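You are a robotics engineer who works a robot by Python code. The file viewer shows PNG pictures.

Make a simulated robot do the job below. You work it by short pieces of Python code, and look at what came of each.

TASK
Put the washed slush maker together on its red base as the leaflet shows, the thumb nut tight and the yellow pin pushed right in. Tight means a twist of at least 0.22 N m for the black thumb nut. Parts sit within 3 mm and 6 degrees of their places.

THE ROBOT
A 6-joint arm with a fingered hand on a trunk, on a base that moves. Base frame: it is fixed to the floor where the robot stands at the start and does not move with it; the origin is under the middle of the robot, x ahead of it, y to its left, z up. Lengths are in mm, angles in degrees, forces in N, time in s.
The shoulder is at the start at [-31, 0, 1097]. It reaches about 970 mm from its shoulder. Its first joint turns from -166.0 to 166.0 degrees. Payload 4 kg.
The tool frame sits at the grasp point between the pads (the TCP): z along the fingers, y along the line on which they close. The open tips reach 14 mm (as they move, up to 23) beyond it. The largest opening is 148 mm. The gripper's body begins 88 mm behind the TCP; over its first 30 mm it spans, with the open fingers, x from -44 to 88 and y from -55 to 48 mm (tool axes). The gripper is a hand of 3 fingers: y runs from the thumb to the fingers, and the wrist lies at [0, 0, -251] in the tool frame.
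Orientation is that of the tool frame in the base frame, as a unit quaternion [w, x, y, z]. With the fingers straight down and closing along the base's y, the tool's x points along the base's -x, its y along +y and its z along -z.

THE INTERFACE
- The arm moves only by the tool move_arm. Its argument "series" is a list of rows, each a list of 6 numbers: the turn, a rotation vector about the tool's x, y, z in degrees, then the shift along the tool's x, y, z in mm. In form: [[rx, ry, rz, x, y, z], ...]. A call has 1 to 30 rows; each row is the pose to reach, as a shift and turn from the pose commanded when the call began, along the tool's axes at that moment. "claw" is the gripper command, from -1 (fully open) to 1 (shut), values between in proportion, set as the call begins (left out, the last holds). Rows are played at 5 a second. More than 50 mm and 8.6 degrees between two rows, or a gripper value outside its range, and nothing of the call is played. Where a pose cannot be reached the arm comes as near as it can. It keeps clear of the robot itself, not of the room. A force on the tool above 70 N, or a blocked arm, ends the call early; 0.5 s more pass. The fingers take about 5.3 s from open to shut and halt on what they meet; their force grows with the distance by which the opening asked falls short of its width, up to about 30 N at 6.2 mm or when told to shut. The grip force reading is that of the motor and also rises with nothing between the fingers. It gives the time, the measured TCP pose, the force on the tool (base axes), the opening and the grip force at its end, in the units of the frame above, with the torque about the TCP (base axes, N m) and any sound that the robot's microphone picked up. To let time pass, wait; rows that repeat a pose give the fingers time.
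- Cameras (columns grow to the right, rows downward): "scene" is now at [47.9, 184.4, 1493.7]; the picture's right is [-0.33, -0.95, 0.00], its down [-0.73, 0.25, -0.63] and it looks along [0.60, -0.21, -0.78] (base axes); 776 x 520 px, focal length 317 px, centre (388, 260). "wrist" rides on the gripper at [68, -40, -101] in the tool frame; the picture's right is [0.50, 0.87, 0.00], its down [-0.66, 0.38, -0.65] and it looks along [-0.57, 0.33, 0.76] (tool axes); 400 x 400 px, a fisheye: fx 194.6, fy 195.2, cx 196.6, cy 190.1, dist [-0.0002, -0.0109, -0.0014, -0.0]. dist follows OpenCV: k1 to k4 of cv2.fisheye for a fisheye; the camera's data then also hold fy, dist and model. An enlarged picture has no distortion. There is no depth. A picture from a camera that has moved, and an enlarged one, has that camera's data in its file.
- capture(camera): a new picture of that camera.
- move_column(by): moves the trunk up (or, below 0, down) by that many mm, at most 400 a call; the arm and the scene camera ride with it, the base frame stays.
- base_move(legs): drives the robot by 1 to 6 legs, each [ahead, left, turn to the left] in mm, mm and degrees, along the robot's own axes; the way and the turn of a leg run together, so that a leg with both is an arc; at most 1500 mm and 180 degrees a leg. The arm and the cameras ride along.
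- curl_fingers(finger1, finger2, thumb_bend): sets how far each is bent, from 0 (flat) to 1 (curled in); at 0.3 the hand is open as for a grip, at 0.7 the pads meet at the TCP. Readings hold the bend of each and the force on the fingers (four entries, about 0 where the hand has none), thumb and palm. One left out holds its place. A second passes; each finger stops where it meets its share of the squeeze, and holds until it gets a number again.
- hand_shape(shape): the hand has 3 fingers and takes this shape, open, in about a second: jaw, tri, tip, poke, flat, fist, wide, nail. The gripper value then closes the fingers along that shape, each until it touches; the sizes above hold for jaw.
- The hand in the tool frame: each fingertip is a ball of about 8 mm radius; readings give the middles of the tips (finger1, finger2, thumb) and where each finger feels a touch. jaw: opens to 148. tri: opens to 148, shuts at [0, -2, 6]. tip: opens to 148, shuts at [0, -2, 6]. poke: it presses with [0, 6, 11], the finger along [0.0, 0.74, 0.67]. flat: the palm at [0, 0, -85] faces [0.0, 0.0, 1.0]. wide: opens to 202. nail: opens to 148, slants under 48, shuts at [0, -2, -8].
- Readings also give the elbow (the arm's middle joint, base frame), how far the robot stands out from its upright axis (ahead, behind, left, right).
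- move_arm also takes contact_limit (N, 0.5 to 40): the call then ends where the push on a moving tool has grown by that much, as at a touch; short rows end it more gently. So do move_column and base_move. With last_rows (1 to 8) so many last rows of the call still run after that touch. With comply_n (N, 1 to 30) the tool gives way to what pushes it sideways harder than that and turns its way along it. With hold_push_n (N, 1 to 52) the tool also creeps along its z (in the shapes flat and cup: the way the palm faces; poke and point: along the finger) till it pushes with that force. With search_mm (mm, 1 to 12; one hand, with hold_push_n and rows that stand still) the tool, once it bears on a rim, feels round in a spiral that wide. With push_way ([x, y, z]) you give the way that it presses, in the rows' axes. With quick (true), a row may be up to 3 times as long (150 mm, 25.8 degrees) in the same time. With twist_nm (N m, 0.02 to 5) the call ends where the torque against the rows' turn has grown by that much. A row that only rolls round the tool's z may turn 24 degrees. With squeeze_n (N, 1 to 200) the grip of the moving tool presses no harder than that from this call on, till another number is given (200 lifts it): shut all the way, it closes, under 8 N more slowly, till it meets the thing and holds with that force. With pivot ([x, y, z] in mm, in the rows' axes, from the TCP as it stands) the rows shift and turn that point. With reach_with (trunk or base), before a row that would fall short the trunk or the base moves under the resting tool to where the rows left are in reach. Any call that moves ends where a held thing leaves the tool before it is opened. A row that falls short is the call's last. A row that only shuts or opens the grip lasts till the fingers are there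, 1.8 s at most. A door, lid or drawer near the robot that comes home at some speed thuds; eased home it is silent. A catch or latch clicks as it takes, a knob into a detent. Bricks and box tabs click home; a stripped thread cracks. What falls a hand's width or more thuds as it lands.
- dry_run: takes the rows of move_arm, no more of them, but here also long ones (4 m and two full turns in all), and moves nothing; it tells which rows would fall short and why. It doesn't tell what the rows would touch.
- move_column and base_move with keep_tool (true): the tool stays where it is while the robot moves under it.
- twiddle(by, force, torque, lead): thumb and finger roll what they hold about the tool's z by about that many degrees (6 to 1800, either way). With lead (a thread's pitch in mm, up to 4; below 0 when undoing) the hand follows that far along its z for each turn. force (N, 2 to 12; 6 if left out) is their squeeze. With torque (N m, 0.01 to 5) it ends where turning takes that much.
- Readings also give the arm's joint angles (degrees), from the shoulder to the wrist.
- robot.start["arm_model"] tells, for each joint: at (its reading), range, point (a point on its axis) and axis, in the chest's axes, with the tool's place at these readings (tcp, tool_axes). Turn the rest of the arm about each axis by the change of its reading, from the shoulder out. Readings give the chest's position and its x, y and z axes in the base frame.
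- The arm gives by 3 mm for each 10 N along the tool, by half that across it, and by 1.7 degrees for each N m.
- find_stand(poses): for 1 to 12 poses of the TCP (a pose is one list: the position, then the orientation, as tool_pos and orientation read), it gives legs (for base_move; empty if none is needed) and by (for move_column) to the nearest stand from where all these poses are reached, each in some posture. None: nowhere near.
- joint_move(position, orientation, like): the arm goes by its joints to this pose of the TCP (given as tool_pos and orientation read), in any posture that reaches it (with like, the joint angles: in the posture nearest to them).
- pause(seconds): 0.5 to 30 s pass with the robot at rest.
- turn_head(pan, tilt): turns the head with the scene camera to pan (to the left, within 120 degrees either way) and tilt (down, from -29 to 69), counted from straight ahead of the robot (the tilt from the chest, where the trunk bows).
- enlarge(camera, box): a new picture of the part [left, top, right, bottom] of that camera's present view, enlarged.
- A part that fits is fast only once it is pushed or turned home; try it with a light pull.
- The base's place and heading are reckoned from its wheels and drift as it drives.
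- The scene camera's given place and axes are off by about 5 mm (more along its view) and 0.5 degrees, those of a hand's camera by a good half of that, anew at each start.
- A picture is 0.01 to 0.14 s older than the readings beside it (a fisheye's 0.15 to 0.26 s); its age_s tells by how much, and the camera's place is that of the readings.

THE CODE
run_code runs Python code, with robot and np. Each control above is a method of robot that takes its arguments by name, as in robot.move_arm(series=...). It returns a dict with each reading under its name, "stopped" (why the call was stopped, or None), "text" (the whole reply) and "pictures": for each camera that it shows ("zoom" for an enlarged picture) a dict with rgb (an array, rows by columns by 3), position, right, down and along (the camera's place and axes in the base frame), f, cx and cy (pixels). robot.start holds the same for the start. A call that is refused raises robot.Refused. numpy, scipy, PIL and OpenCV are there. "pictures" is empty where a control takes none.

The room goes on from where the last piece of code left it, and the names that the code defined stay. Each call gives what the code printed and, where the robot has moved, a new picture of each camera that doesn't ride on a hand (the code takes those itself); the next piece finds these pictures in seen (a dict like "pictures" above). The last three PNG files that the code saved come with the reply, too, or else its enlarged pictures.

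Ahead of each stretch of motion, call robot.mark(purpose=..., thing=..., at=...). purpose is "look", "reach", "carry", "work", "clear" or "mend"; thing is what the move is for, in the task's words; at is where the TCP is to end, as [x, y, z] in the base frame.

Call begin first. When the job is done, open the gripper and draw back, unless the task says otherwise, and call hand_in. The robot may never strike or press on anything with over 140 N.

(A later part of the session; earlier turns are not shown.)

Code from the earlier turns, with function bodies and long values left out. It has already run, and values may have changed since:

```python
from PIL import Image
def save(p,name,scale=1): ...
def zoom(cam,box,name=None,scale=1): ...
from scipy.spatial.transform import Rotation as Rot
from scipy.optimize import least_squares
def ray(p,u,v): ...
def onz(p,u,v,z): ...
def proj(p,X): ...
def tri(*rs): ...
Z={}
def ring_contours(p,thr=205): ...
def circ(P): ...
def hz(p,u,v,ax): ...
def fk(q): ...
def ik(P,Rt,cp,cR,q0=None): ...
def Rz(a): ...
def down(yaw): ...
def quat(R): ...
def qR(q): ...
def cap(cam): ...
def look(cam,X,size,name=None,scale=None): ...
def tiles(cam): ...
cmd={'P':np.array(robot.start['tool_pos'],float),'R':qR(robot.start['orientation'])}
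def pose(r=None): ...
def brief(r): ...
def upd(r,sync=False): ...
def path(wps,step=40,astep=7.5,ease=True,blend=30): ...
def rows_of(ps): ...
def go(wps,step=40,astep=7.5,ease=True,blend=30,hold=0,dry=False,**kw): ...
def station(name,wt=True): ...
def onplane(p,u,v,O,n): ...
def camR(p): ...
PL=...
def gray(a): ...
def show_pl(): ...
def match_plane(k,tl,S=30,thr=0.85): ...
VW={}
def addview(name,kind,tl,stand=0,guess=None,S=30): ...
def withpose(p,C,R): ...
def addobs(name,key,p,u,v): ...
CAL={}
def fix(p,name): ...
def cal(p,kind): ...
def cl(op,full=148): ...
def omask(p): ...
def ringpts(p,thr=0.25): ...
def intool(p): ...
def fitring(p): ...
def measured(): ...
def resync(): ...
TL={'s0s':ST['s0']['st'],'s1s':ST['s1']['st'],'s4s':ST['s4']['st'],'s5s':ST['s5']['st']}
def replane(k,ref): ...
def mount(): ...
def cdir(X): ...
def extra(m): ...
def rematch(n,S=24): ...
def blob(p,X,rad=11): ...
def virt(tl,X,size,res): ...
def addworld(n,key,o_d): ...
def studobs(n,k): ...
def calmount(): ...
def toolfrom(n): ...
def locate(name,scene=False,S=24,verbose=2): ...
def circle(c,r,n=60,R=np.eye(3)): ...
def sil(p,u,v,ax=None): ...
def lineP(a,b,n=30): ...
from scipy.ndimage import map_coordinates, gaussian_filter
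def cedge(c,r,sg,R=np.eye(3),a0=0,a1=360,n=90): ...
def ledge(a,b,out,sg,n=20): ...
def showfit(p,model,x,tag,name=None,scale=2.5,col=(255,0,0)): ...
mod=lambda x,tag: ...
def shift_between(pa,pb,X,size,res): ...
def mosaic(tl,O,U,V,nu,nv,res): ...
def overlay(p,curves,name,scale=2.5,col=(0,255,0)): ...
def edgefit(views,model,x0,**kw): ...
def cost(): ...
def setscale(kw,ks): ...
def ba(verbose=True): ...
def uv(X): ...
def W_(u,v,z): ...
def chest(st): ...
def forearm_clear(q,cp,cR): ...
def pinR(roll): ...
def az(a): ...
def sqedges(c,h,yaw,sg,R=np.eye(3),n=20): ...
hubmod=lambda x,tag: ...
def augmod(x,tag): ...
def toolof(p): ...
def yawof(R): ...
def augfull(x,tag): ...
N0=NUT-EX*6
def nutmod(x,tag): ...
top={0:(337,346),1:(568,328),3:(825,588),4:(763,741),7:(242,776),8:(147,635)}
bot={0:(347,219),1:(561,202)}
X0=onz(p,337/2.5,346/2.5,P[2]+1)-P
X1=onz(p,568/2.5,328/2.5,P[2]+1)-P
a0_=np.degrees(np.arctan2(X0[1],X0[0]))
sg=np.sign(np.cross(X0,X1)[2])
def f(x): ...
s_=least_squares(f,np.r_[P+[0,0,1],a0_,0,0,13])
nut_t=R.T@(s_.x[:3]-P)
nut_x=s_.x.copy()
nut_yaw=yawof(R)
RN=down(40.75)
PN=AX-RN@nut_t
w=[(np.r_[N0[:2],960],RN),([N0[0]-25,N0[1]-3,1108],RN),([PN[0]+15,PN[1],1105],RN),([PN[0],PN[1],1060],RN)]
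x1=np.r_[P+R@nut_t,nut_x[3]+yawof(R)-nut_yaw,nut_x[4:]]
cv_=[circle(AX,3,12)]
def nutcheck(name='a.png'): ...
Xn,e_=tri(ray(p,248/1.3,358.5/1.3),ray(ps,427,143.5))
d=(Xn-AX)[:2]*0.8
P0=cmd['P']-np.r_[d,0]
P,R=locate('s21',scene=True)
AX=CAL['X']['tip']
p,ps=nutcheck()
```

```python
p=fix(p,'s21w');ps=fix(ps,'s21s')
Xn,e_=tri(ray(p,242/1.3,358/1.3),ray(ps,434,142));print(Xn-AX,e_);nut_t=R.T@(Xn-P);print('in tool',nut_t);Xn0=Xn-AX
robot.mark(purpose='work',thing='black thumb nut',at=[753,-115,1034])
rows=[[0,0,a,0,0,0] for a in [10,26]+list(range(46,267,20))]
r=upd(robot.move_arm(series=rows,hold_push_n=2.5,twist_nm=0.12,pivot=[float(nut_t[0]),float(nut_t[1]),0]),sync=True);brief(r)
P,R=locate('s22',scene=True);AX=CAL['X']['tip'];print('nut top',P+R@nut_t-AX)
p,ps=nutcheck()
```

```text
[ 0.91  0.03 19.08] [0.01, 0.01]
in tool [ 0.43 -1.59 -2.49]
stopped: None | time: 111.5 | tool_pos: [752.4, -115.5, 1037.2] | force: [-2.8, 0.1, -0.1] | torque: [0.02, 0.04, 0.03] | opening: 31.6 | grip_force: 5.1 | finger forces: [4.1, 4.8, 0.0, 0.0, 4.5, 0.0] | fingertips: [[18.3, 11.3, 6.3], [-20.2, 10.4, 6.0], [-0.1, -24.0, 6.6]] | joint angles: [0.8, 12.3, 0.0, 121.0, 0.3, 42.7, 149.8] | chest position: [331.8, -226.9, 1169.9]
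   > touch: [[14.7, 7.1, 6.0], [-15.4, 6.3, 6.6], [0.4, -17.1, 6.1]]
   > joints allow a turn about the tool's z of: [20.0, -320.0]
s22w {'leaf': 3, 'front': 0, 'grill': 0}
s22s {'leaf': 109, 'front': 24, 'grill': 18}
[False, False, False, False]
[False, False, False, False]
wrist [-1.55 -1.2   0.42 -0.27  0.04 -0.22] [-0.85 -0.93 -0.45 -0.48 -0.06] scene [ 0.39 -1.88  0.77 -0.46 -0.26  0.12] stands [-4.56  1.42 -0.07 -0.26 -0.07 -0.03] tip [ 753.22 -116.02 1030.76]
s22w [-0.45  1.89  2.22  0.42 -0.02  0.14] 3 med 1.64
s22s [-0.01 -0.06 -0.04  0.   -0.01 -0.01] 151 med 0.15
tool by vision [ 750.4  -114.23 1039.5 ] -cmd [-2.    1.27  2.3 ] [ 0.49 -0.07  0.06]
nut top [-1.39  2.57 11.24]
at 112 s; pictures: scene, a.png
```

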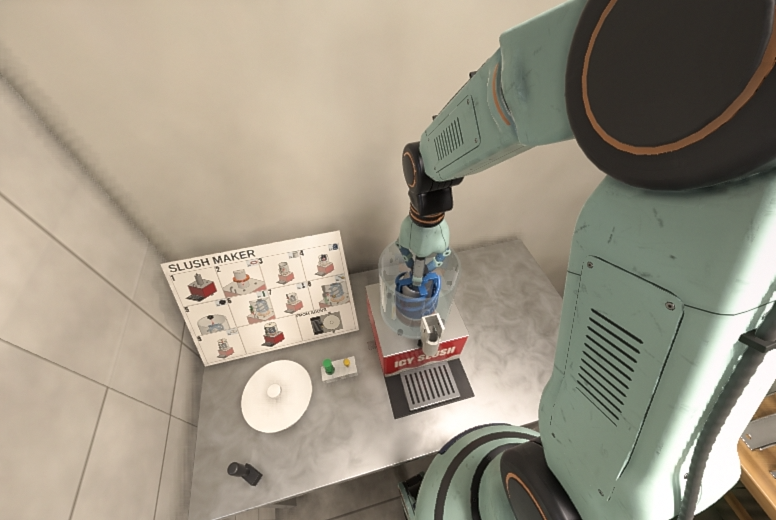

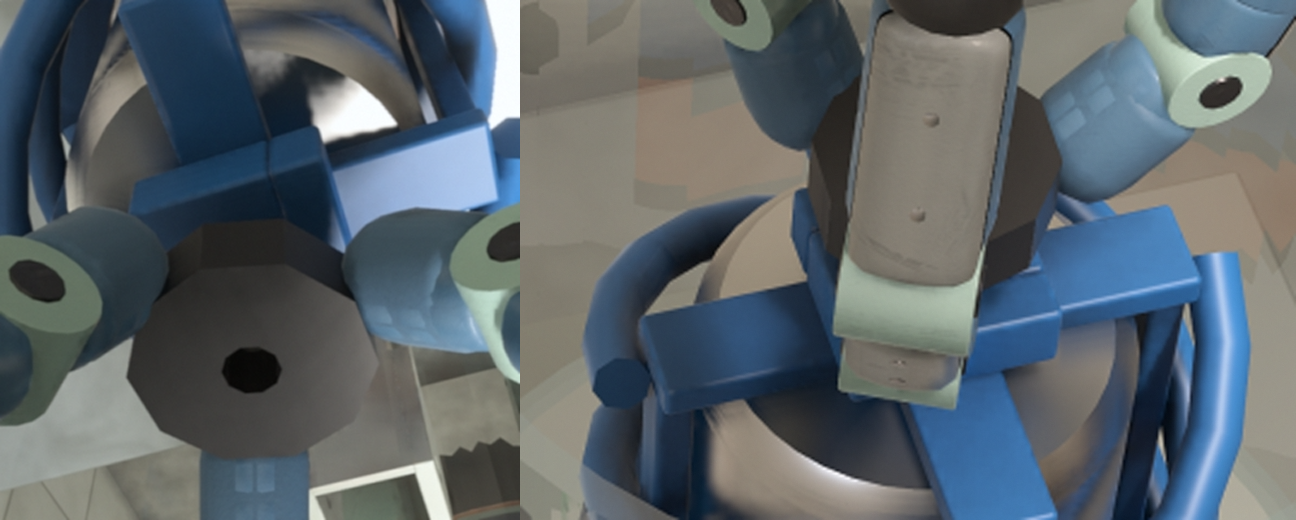

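```python
VW['s22w']['obs']={};ba(False);AX=CAL['X']['tip']
def nutgap():
    cap('scene');cap('wrist');P,R=measured()
    p=cal(look('wrist',P-[0,0,12],70),'wrist');ps=cal(look('scene',[AX[0],AX[1],1025],90),'scene')
    best=None
    for a in range(0,36,6):
        for dz in (0,3,6):
            def m(x,tag): return nutmod(np.r_[x[:4],0,0,12],None)
            x=edgefit([(p,0)],m,np.r_[P+[0,0,dz],a],ranges=(12,6,3,2),prior=[4,4,4,20],verbose=False)
            G=gaussian_filter(np.log(gray(p['rgb'])+10),1);gm=np.hypot(*np.gradient(G));uv_=np.concatenate([proj(p,e[0]) for e in m(x,0)])-.5
            sc=np.sqrt(map_coordinates(gm,[uv_[:,1],uv_[:,0]],order=1)).mean()
            if best is None or sc>best[0]: best=(sc,x)
    x=best[1];Pt,Rt=toolof(p);print('nut top',x[:3]-AX,'angle',round(x[3]%36,1),'in tool',Rt.T@(x[:3]-Pt))
    xs=edgefit([(ps,0)],m,np.r_[AX[:2],x[2:4]],ranges=(10,5,3),prior=[.01,.01,4,3],verbose=False);print('scene: top over hub',round(xs[2]-(AX[2]-16.55),2))
    Image.fromarray(np.hstack([showfit(p,m,x,0,None,1.3),showfit(ps,m,xs,0,None,1)])).save('a.png')
    return x,Rt.T@(x[:3]-Pt)
nutgap()
r=upd(robot.twiddle(by=720,force=5,torque=0.12,lead=1.25),sync=True);brief(r)
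xn,nt=nutgap()
```

```text
nut top [-0.98 -0.25  8.7 ] angle 7.1 in tool [ 0.12 -1.55 -2.56]
scene: top over hub 24.18
stopped: None | time: 159.2 | tool_pos: [752.0, -115.9, 1033.7] | force: [0.6, 0.4, -0.2] | torque: [-0.01, 0.02, 0.01] | opening: 40.9 | grip_force: 0.0 | finger forces: [0.0, 0.1, 0.0, 0.1, 0.0, 0.1] | fingertips: [[26.5, 15.5, 5.9], [-24.5, 13.8, 6.3], [0.3, -28.4, 6.3]] | joint angles: [0.9, 12.9, 0.0, 121.1, 0.9, 42.0, 149.1] | chest position: [332.1, -227.1, 1169.9]
   > mean force: [-0.07, -0.07, 0.32]
   > fingers rolled: 720.0
   > strokes: 7
nut top [-1.04 -0.1   6.23] angle 4.2 in tool [-0.37 -0.16 -4.18]
scene: top over hub 21.66
at 159 s; pictures: scene, a.png
```

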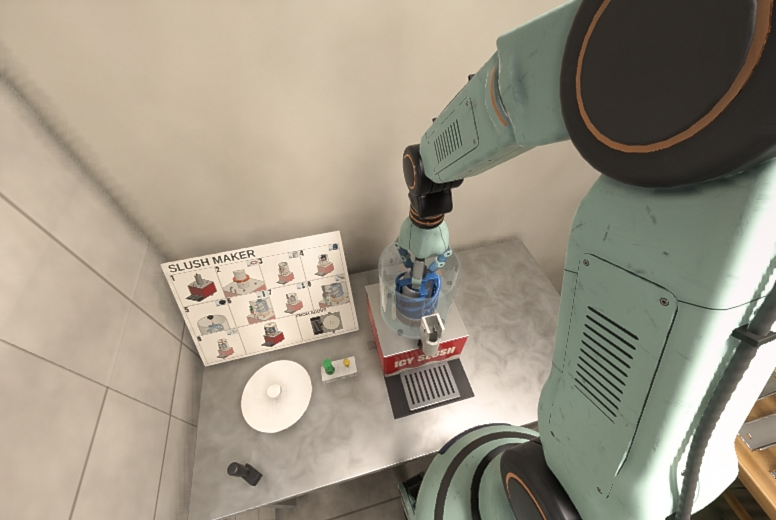

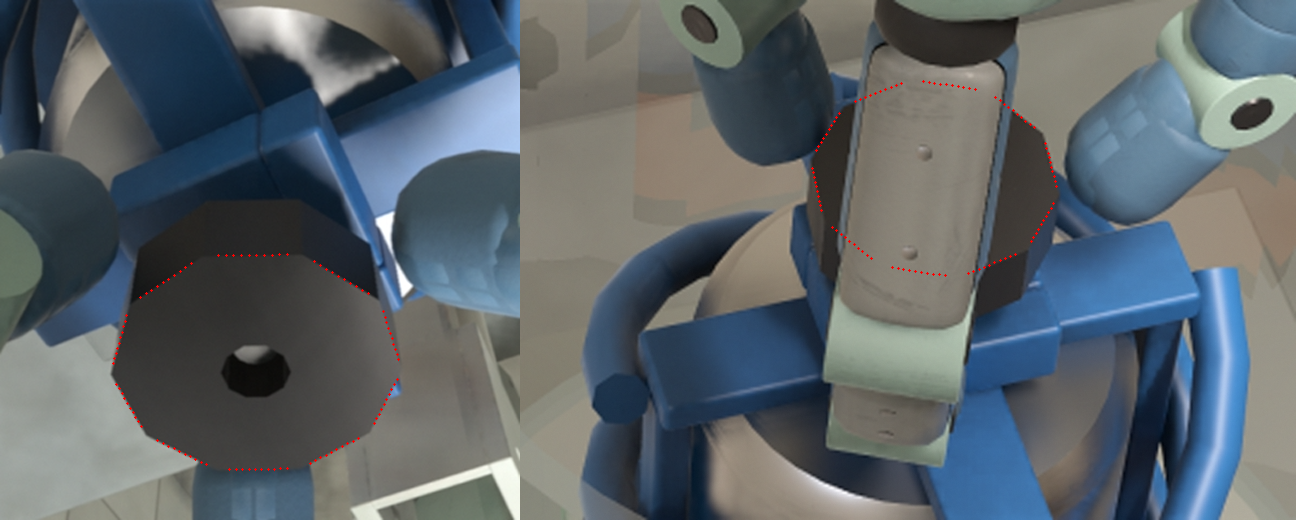

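```python
def roll(total,dz=0,step=23,shift=(0,0),**kw):
    n=int(np.ceil(abs(total)/step+1));w=np.ones(n);w[0]=w[-1]=.5;s=np.cumsum(w)/w.sum()
    r=upd(robot.move_arm(series=[[0,0,float(total*k),float(shift[0]*k),float(shift[1]*k),float(dz*k)] for k in s],**kw),sync=True);brief(r);return r
def grip(**kw):
    r=upd(robot.move_arm(series=[[0]*6],**kw));brief(r);return r
r=roll(-300,dz=-3,claw=cl(46),squeeze_n=200)
xn,nt=nutgap()
r=grip(claw=1,squeeze_n=5)
r=roll(300,dz=1.04,step=20,twist_nm=0.12)
xn,nt=nutgap()
```

```text
stopped: None | time: 162.6 | tool_pos: [752.6, -116.9, 1035.3] | force: [0.1, 0.6, 1.0] | torque: [0.04, 0.01, 0.0] | opening: 44.4 | grip_force: 0.2 | finger forces: [0.0, 0.0, 0.1, 0.0, 0.0, 0.0] | fingertips: [[26.7, 16.1, 6.5], [-27.0, 15.3, 6.2], [-0.3, -31.4, 6.3]] | joint angles: [1.1, 12.7, 0.0, 120.8, 1.0, 42.7, -151.0] | chest position: [332.1, -227.1, 1169.9]
   > joints allow a turn about the tool's z of: [320.0, -20.0]
nut top [-0.55 -0.46  6.01] angle 11.7 in tool [-0.99  0.78 -1.02]
scene: top over hub 21.49
stopped: None | time: 163.8 | tool_pos: [753.1, -117.3, 1035.4] | force: [1.5, -0.2, -0.1] | torque: [0.01, 0.03, -0.04] | opening: 27.1 | grip_force: 5.0 | finger forces: [4.3, 4.1, 0.0, 0.0, 6.0, 0.0] | fingertips: [[19.2, 10.5, 6.0], [-20.9, 12.3, 6.1], [0.4, -21.8, 7.1]] | joint angles: [1.1, 12.7, 0.0, 120.8, 1.0, 42.7, -151.1] | chest position: [332.3, -227.2, 1169.9]
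   > mean force: [0.75, -0.42, 0.31]
   > touch: [[13.4, 9.2, 6.3], [-16.1, 10.2, 6.6], [-2.6, -16.7, 7.5]]
   > joints allow a turn about the tool's z of: [320.0, -20.0]
stopped: None | time: 167.4 | tool_pos: [753.9, -115.6, 1035.6] | force: [3.3, 2.2, 0.9] | torque: [-0.02, 0.0, 0.02] | opening: 28.4 | grip_force: 5.3 | finger forces: [4.4, 4.2, 0.1, 0.0, 5.5, 0.0] | fingertips: [[19.2, 10.5, 6.0], [-20.9, 10.9, 5.6], [-0.2, -23.4, 5.5]] | joint angles: [0.9, 12.6, 0.0, 121.1, 0.8, 42.0, 149.1] | chest position: [332.5, -226.9, 1170.0]
   > touch: [[12.9, 9.8, 6.2], [-15.8, 9.0, 6.0], [-1.8, -17.6, 6.8]]
   > joints allow a turn about the tool's z of: [20.0, -320.0]
nut top [-0.37 -0.45  4.44] angle 30.3 in tool [-1.1   0.59 -0.88]
scene: top over hub 20.5
at 167 s; pictures: scene, a.png
```

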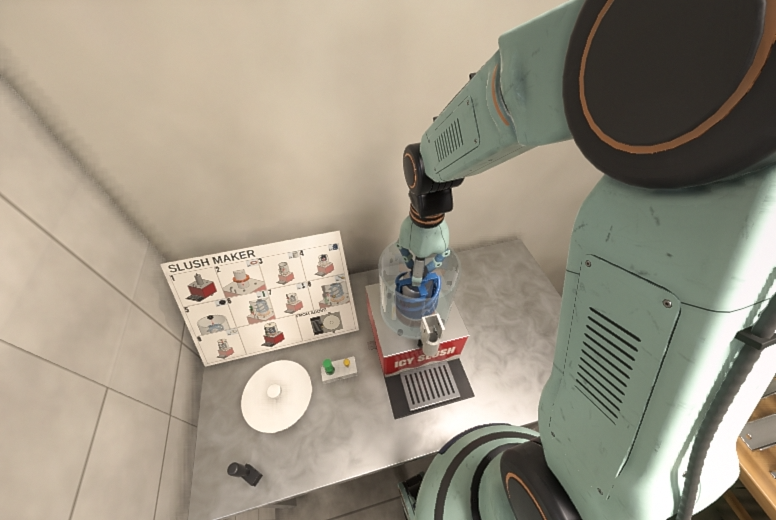

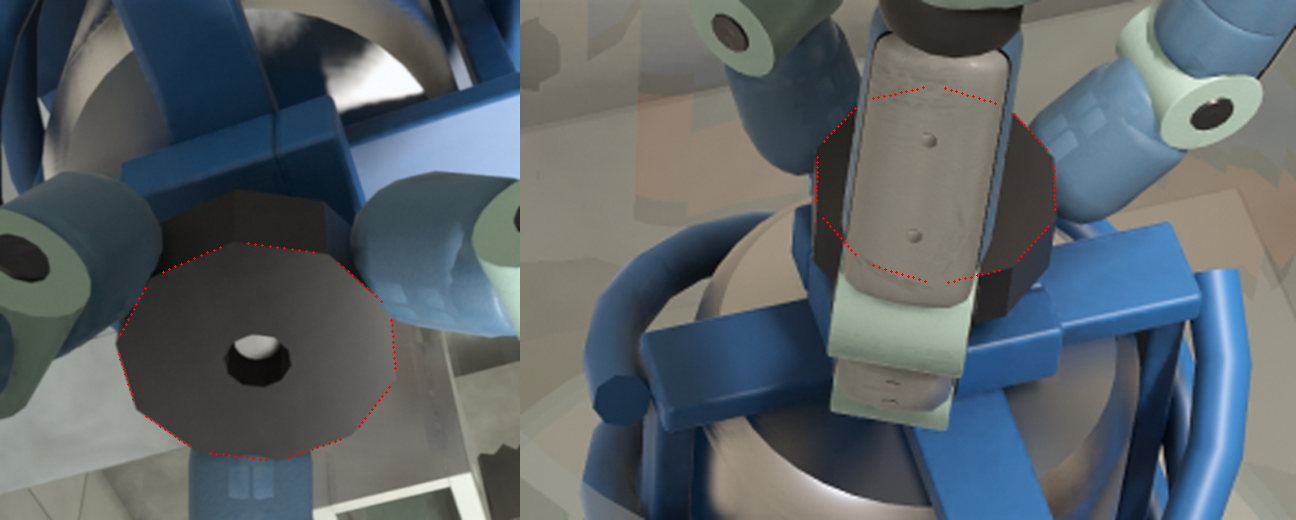

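```python
r=grip(claw=cl(44),squeeze_n=200)
r=roll(-300)
r=grip(claw=1,squeeze_n=6)
r=roll(300,dz=1.04,step=15,twist_nm=0.12)
xn,nt=nutgap()
```

```text
stopped: None | time: 168.6 | tool_pos: [751.3, -116.0, 1035.0] | force: [0.5, -0.6, 0.4] | torque: [-0.01, 0.0, -0.01] | opening: 44.0 | grip_force: 0.0 | finger forces: [0.1, 0.0, 0.0, 0.1, 0.0, 0.0] | fingertips: [[27.4, 14.4, 5.8], [-25.1, 14.9, 5.4], [0.1, -30.0, 6.4]] | joint angles: [0.9, 12.5, 0.0, 121.2, 0.8, 42.0, 149.2] | chest position: [332.1, -227.1, 1169.9]
   > mean force: [1.21, 0.21, -0.64]
   > joints allow a turn about the tool's z of: [20.0, -320.0]
stopped: None | time: 172.1 | tool_pos: [752.1, -115.1, 1034.6] | force: [-0.3, 0.1, -0.1] | torque: [0.0, -0.01, 0.04] | opening: 44.1 | grip_force: 0.1 | finger forces: [0.0, 0.0, 0.1, 0.0, 0.0, 0.1] | fingertips: [[25.8, 15.0, 5.9], [-25.1, 14.9, 5.4], [0.1, -30.0, 6.4]] | joint angles: [0.9, 12.7, 0.0, 120.8, 0.7, 42.7, -150.9] | chest position: [332.0, -227.1, 1169.9]
   > joints allow a turn about the tool's z of: [320.0, -20.0]
stopped: None | time: 173.3 | tool_pos: [751.9, -115.1, 1034.6] | force: [-0.4, -0.8, -0.5] | torque: [0.06, 0.02, 0.01] | opening: 30.4 | grip_force: 5.6 | finger forces: [5.5, 4.9, 0.0, 0.0, 4.4, 0.1] | fingertips: [[20.1, 11.9, 5.7], [-20.9, 12.2, 5.9], [-0.2, -22.3, 5.7]] | joint angles: [0.9, 12.7, 0.0, 120.8, 0.7, 42.7, -150.7] | chest position: [332.0, -227.1, 1169.9]
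   > mean force: [-0.02, -0.26, 0.21]
   > touch: [[15.3, 7.5, 6.3], [-16.5, 8.3, 6.3], [-0.6, -15.8, 5.9]]
   > joints allow a turn about the tool's z of: [320.0, -20.0]
stopped: None | time: 177.9 | tool_pos: [753.0, -115.9, 1033.9] | force: [-0.6, -0.2, 0.4] | torque: [-0.02, 0.01, 0.05] | opening: 31.5 | grip_force: 4.1 | finger forces: [3.4, 3.7, 0.1, 0.0, 4.2, 0.1] | fingertips: [[19.9, 11.2, 5.6], [-20.7, 11.8, 5.1], [-0.7, -22.7, 5.9]] | joint angles: [1.0, 12.7, 0.0, 121.1, 1.0, 42.1, 149.2] | chest position: [332.1, -227.1, 1169.9]
   > touch: [[15.5, 7.5, 6.4], [-15.8, 7.3, 4.9], [-0.3, -17.3, 6.4]]
   > joints allow a turn about the tool's z of: [20.0, -320.0]
nut top [-0.38 -0.49  3.44] angle 19.1 in tool [-0.65 -0.39 -0.77]
scene: top over hub 19.31
at 178 s; pictures: scene, a.png
```

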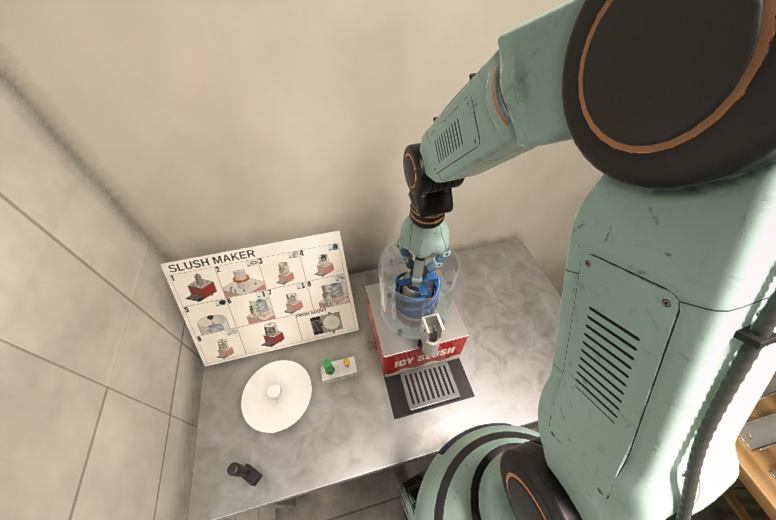

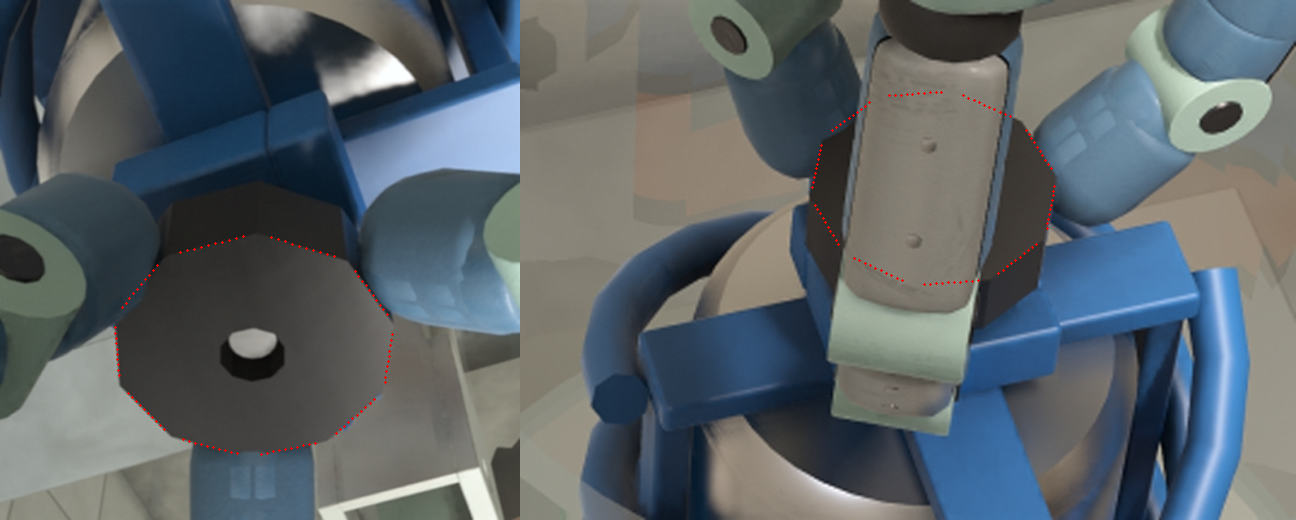

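```python
r=grip(claw=cl(44),squeeze_n=200)
r=roll(-300)
r=grip(claw=1,squeeze_n=9)
r=roll(300,dz=1.0,step=11,twist_nm=0.12)
xn,nt=nutgap()
```

```text
stopped: None | time: 178.8 | tool_pos: [753.0, -115.8, 1034.0] | force: [0.4, 0.3, -0.1] | torque: [0.0, 0.02, 0.02] | opening: 43.1 | grip_force: 0.0 | finger forces: [0.0, 0.1, 0.0, 0.1, 0.0, 0.0] | fingertips: [[26.2, 14.5, 6.1], [-26.6, 14.7, 6.0], [-0.4, -30.2, 6.6]] | joint angles: [1.0, 12.7, 0.0, 121.1, 1.0, 42.1, 149.1] | chest position: [332.1, -227.1, 1169.9]
   > mean force: [0.11, -0.17, 0.38]
   > joints allow a turn about the tool's z of: [20.0, -320.0]
stopped: None | time: 182.2 | tool_pos: [753.1, -115.4, 1034.3] | force: [0.6, -0.9, -0.3] | torque: [-0.02, 0.0, -0.01] | opening: 43.1 | grip_force: 0.0 | finger forces: [0.1, 0.0, 0.0, 0.1, 0.0, 0.0] | fingertips: [[26.2, 14.5, 6.1], [-26.6, 14.7, 6.0], [-0.4, -30.2, 6.6]] | joint angles: [0.9, 12.8, 0.0, 120.8, 0.7, 42.5, -150.8] | chest position: [332.0, -227.1, 1169.9]
   > joints allow a turn about the tool's z of: [320.0, -20.0]
stopped: None | time: 183.6 | tool_pos: [753.3, -115.4, 1033.8] | force: [1.0, -0.1, 0.7] | torque: [-0.01, -0.01, 0.0] | opening: 30.0 | grip_force: 9.2 | finger forces: [8.1, 6.8, 0.0, 0.0, 8.1, 0.0] | fingertips: [[18.7, 10.4, 6.5], [-20.4, 11.1, 6.2], [0.2, -22.6, 6.3]] | joint angles: [0.9, 12.9, 0.0, 120.8, 0.8, 42.5, -150.6] | chest position: [332.2, -227.1, 1169.9]
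   > mean force: [0.49, 0.25, 0.1]
   > touch: [[15.4, 7.7, 5.9], [-14.5, 10.1, 5.6], [1.8, -17.4, 6.2]]
   > joints allow a turn about the tool's z of: [320.0, -20.0]
stopped: stopped in row 14: the torque grew by the amount asked; the commanded pose is now the measured one | time: 186.8 | tool_pos: [753.3, -116.1, 1034.4] | force: [-2.2, 0.5, 0.1] | torque: [0.0, 0.03, 0.1] | opening: 30.3 | grip_force: 9.2 | finger forces: [8.7, 6.1, 0.0, 0.0, 7.8, 0.0] | fingertips: [[19.8, 11.0, 6.5], [-19.8, 10.0, 4.9], [0.2, -22.6, 6.3]] | joint angles: [0.9, 12.6, 0.0, 121.4, 0.7, 41.6, -23.2] | chest position: [331.7, -226.8, 1169.9]
   > touch: [[15.1, 8.6, 6.1], [-14.1, 8.9, 5.3], [0.9, -17.2, 6.7]]
   > joints allow a turn about the tool's z of: [190.0, -150.0]
   > stopped in row 14: the torque grew by the amount asked; the commanded pose is now the measured one
nut top [-1.15  0.77  4.24] angle 7.8 in tool [ 1.66  0.44 -1.51]
scene: top over hub 19.0
at 187 s; pictures: scene, a.png
```

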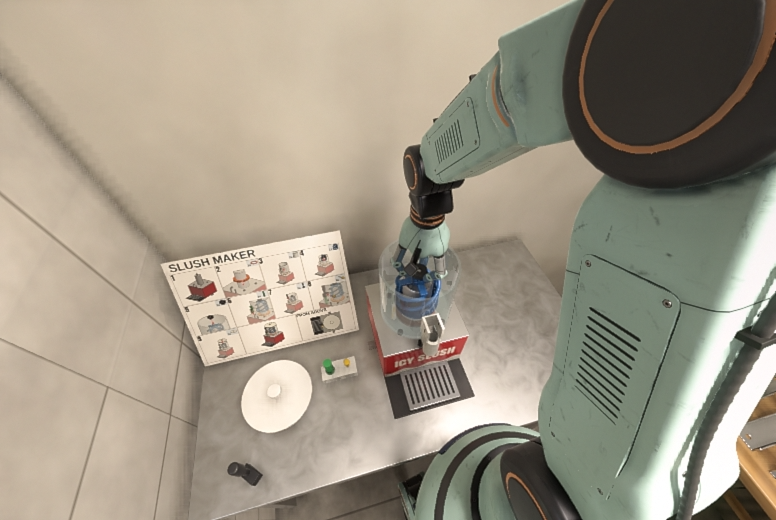

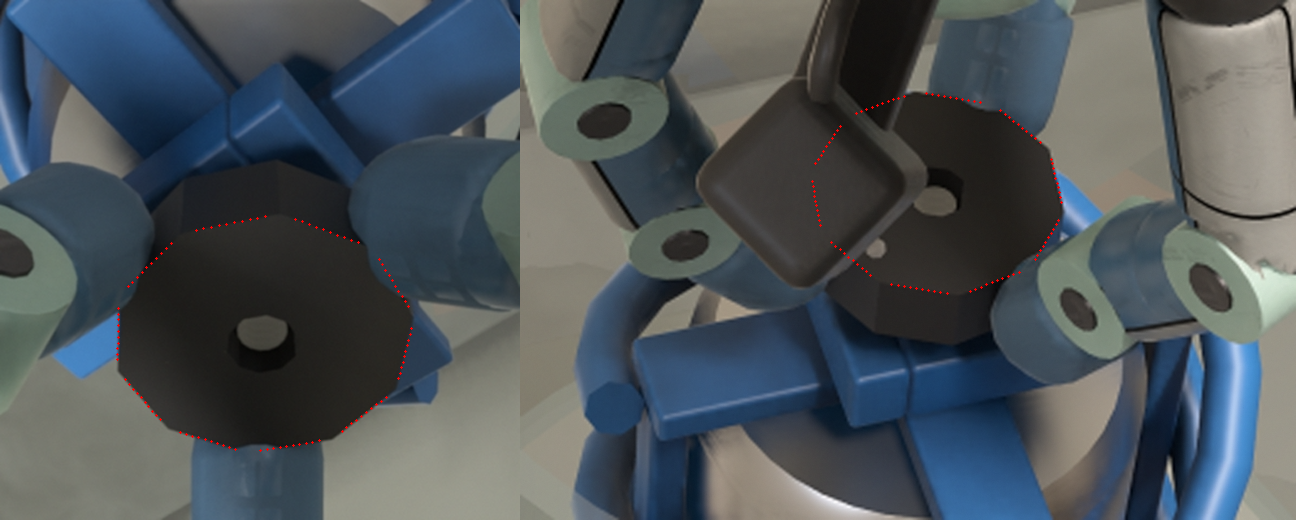

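```python
r=roll(100,dz=0.3,step=3.5,twist_nm=0.18,squeeze_n=15)
xn,nt=nutgap()
```

```text
stopped: stopped in row 4: the torque grew by the amount asked; the commanded pose is now the measured one | time: 188.4 | tool_pos: [752.0, -116.9, 1031.7] | force: [0.0, -0.4, -0.6] | torque: [0.02, 0.03, 0.26] | opening: 30.7 | grip_force: 15.4 | finger forces: [16.2, 10.7, 0.0, 0.0, 15.4, 0.1] | fingertips: [[20.7, 10.2, 5.8], [-17.5, 10.9, 5.0], [-0.1, -21.0, 4.8]] | joint angles: [1.0, 12.6, 0.0, 121.5, 0.7, 41.7, -14.0] | chest position: [332.1, -227.2, 1169.9]
   > touch: [[16.6, 8.2, 5.9], [-13.1, 9.5, 5.2], [2.1, -16.3, 4.9]]
   > joints allow a turn about the tool's z of: [180.0, -160.0]
   > stopped in row 4: the torque grew by the amount asked; the commanded pose is now the measured one
nut top [ 1.15 -0.31  3.86] angle 35.2 in tool [ 1.32  1.31 -1.4 ]
scene: top over hub 19.09
at 188 s; pictures: scene, a.png
```

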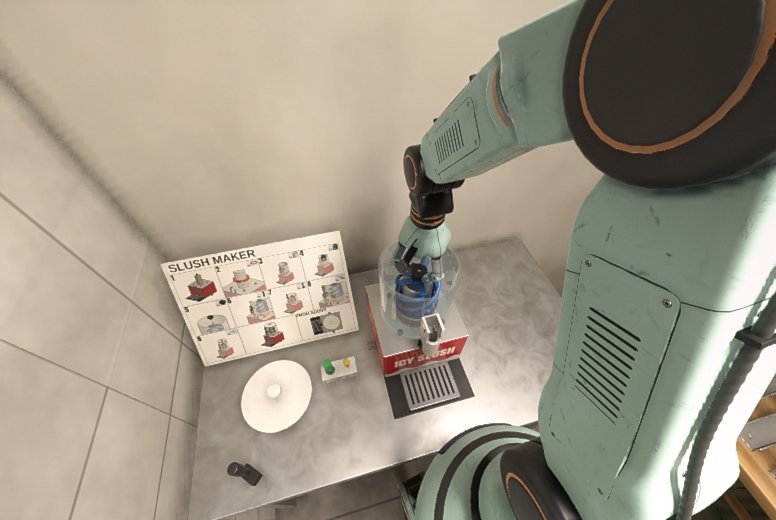

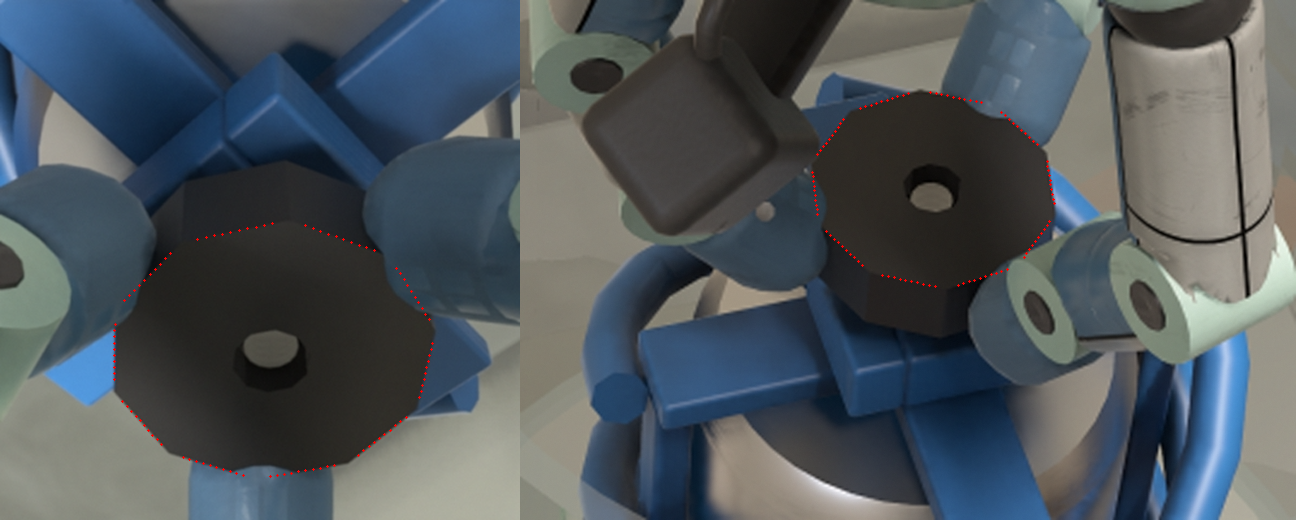

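```python
r=upd(robot.move_arm(series=[[0,0,a,0,0,0] for a in (1,2,3)],twist_nm=0.12),sync=True);brief(r)
xn,nt=nutgap()
```

```text
stopped: None | time: 189.4 | tool_pos: [751.8, -116.6, 1031.7] | force: [-0.4, -3.7, -0.3] | torque: [0.0, 0.01, 0.3] | opening: 30.3 | grip_force: 14.7 | finger forces: [15.2, 11.7, 0.0, 0.1, 16.0, 0.0] | fingertips: [[20.7, 10.2, 5.8], [-17.5, 10.9, 5.0], [-0.1, -21.0, 4.8]] | joint angles: [0.9, 12.7, 0.0, 121.4, 0.7, 41.7, -11.4] | chest position: [332.0, -227.5, 1169.9]
   > touch: [[15.5, 7.7, 5.5], [-13.5, 9.5, 5.2], [1.7, -17.1, 5.1]]
   > joints allow a turn about the tool's z of: [180.0, -160.0]
nut top [-0.71 -0.45  2.67] angle 33.1 in tool [ 0.97  1.28 -1.19]
scene: top over hub 19.05
at 189 s; pictures: scene, a.png
```

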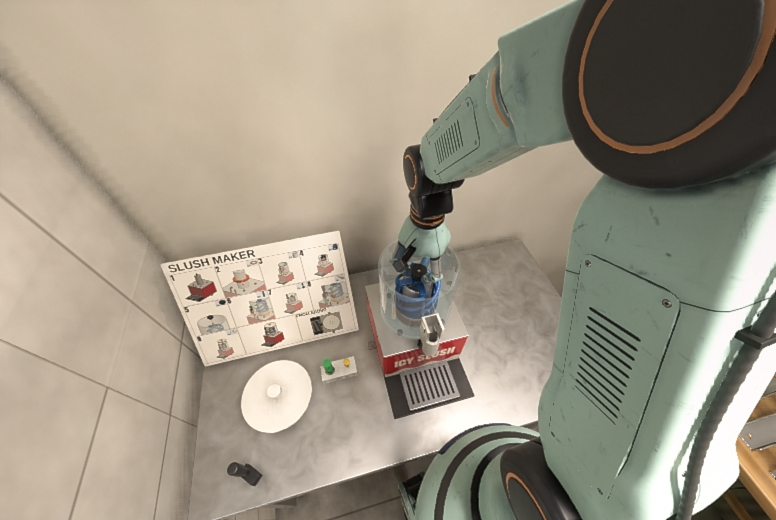

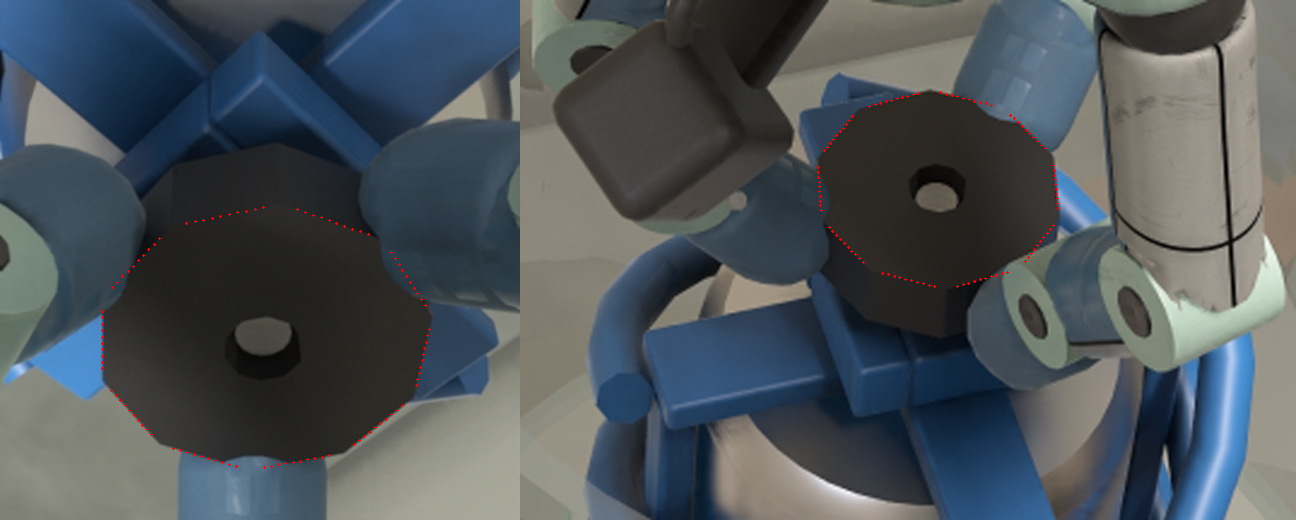

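```python
robot.mark(purpose='clear',thing='black thumb nut',at=[753,-116,1090])
r=grip(claw=cl(44),squeeze_n=200)
xn,nt=nutgap()
P,R=locate('s23',scene=True);AX=CAL['X']['tip']
Z['hold_s23']=look('scene',[660,85,765],110);Z['tap_s23']=look('scene',W_(-105,0,955),90);Z['handle_s23']=look('scene',[452,272,760],120)
print(VW['s23w']['obs'].keys().__len__())
vs=[virt([fix(t,n) for t in TL[n]],[658,88,755],100,0.2) for n in ('s1w','s2w','s3w')];Z['holdv']=vs
Image.fromarray(np.hstack([v['rgb'] for v in vs])).save('b.png')
Image.fromarray(np.hstack([Z['hold_s23']['rgb'],Z['tap_s23']['rgb']])).save('c.png')
```

```text
stopped: None | time: 190.4 | tool_pos: [751.9, -114.9, 1033.8] | force: [-0.2, 0.2, 0.3] | torque: [-0.01, -0.03, -0.01] | opening: 44.5 | grip_force: 0.1 | finger forces: [0.0, 0.0, 0.0, 0.0, 0.1, 0.1] | fingertips: [[25.9, 13.6, 5.8], [-26.8, 15.2, 4.4], [0.6, -30.1, 6.2]] | joint angles: [0.8, 12.7, 0.0, 121.4, 0.7, 41.7, -10.8] | chest position: [332.1, -227.1, 1169.9]
   > mean force: [-0.19, -1.74, 0.3]
   > joints allow a turn about the tool's z of: [180.0, -160.0]
nut top [-0.34 -0.04  2.74] angle 33.2 in tool [-0.14  0.6  -1.29]
scene: top over hub 19.17
s23w {'leaf': 51, 'front': 0, 'grill': 0}
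s23s {'leaf': 109, 'front': 24, 'grill': 18}
[True, False, False, False]
[False, False, False, False]
wrist [-1.28 -1.34  0.36 -0.31  0.05 -0.07] [-0.38 -0.22 -0.17 -0.15 -0.07] scene [ 0.2  -1.7   0.5  -0.44 -0.29  0.26] stands [-4.38  2.16 -0.07 -0.27  0.21 -0.03] tip [ 753.04 -115.42 1030.99]
s23w [-0.03  0.01  0.08 -0.   -0.11  0.07] 52 med 0.32
s23s [-0.04  0.02 -0.06  0.01 -0.01 -0.  ] 151 med 0.14
tool by vision [ 752.3  -115.48 1032.67] -cmd [0.5  1.12 0.97] [-0.04  0.02 -0.51]
52
at 190 s; pictures: scene, a.png, b.png, c.png
```

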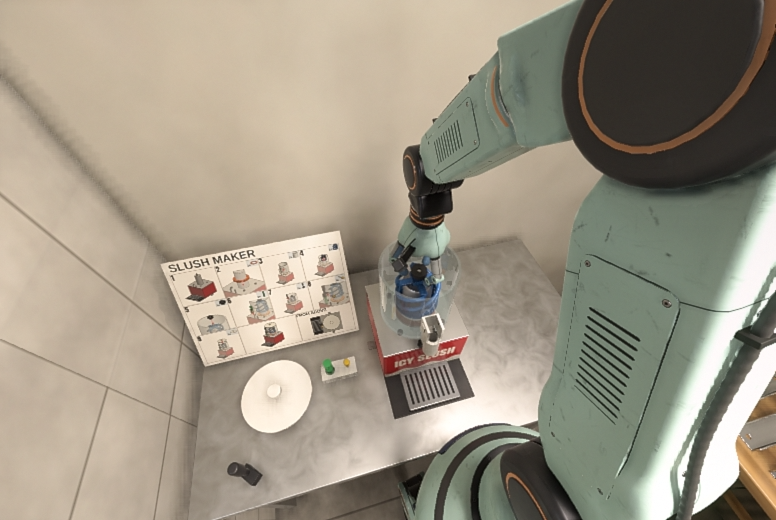

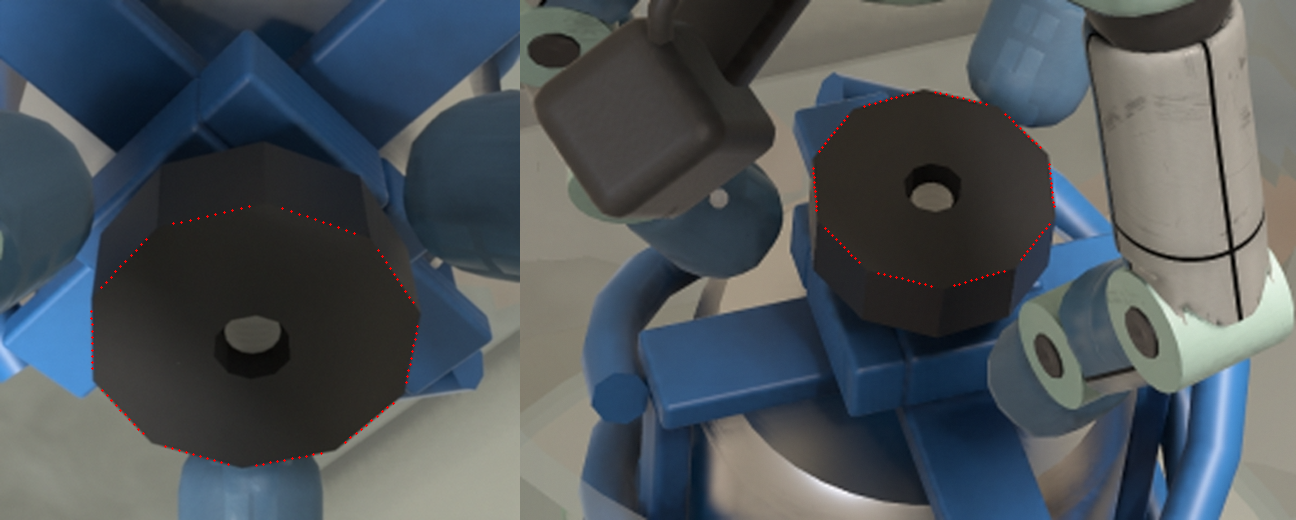

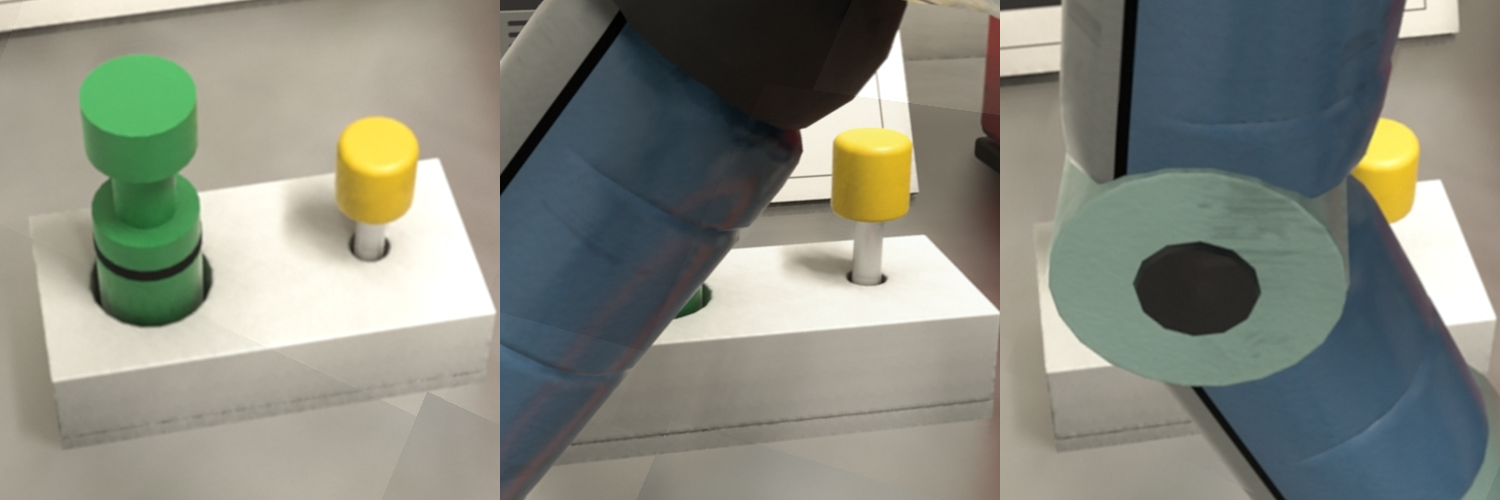

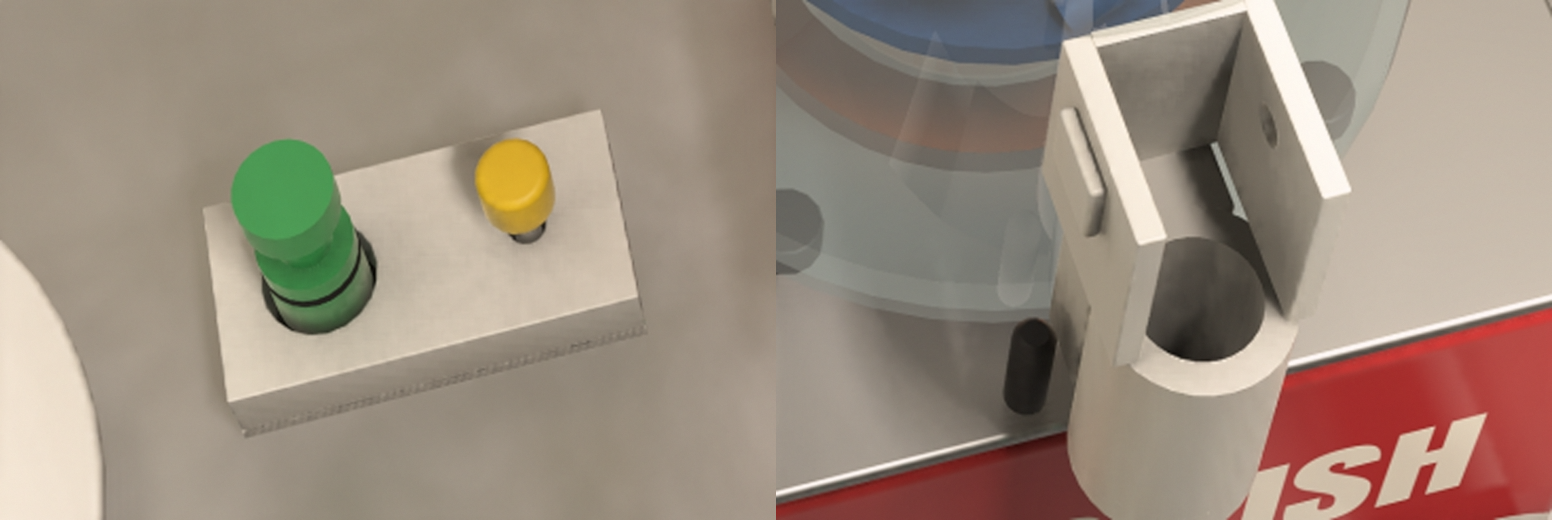

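```python
v1,v2,v3=vs;hs=fix(Z['hold_s23'],'s23s')
PIS,e=tri(ray(v1,138.5,96),ray(hs,284,189));print('piston top',PIS,e,'r',sil(v1,80,100,PIS),sil(v1,197,95,PIS),'body',sil(v1,92,215,PIS),sil(v1,201,210,PIS))
PIN,e=tri(ray(v1,377,143),ray(hs,511.5,172),ray(v2,372,137));print('pin top',PIN,e,sil(v2,332,185,PIN),sil(v2,410,185,PIN),sil(v2,353,250,PIN),sil(v2,383,250,PIN))
print('holder corner',tri(ray(v1,53,381),ray(hs,228,402)))
def zat(p,u,v,c,rad):
    o,d=ray(p,u,v);n=d[:2]/np.linalg.norm(d[:2]);return round(float(hz(p,u,v,np.array(c[:2])-n*rad)[2]),1)
print('piston: head bottom',zat(v1,141,181,PIS,10),'body top',zat(v1,147,250,PIS,10),'pin head bottom',zat(v2,870,221,PIN,6.5),'hole',zat(v2,867,286,PIN,4))
ts=fix(Z['tap_s23'],'s23s');tw=fix(Z['tap_w12'],'s12w');t12=fix(Z['tap_s12'],'s12s')
save(Z['tap_w12'],'a.png',2.5)
h0=fix(Z['handle_s'],'s0s');hw=fix(Z['small_w'],'s0w')
HP={'top':((447,243),(385,580)),'c1':((703,612),(399,222)),'c2':((767,462),(275,288)),'c3':((447,543),(508,444)),'b1':((737,685),(407,179)),'b2':((800,539),(287,241)),'hole':((631,627),(443,277))}
HX={}
for k,(a,b) in HP.items():
    HX[k],e=tri(ray(h0,a[0]/1.5,a[1]/1.5),ray(hw,b[0]/2,b[1]/2));print(k,HX[k],e)
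Image.fromarray(np.hstack([Z['handle_s23']['rgb'],Z['tap_s12']['rgb']])).save('b.png')
# leaflet panels 6,8 and the finished machine from the closest views
pl=PL['leaf'];ims=[]
for n,(a,b) in [('s1w',(112,122)),('s19w',(318,122)),('s19w',(140,210))]:
    ims.append(mosaic([fix(t,n) for t in TL[n]],pl['O']+pl['U']*a+pl['V']*b,pl['U'],pl['V'],520,460,0.2)[0])
ims2=[mosaic([fix(t,'s23s') for t in TL['s23s']],pl['O']+pl['U']*a+pl['V']*b,pl['U'],pl['V'],520,460,0.2)[0] for a,b in [(112,122),(318,122),(140,210)]]
Image.fromarray(np.vstack([np.hstack(ims),np.hstack(ims2)])).save('c.png')
```

```text
piston top [659.33 108.04 796.3 ] [0.07, 0.07] r 10.64 -10.52 body 10.77 -10.54
pin top [667.92  63.11 775.29] [0.09, 0.09, 0.06] 7.81 -8.08 3.02 -3.23
holder corner (array([633.4 , 126.51, 744.49]), [0.11, 0.11])
piston: head bottom 784.5 body top 765.1 pin head bottom 776.0 hole 764.4
top [448.45 276.92 823.1 ] [0.17, 0.17]
c1 [424.6  262.35 746.24] [0.06, 0.06]
c2 [443.01 249.21 748.66] [0.03, 0.03]
c3 [446.24 294.63 747.73] [0.15, 0.15]
b1 [424.74 262.42 720.74] [0.0, 0.0]
b2 [443.22 249.12 722.53] [0.08, 0.08]
hole [431.73 273.72 734.44] [0.08, 0.08]
at 190 s; pictures: a.png, b.png, c.png
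```

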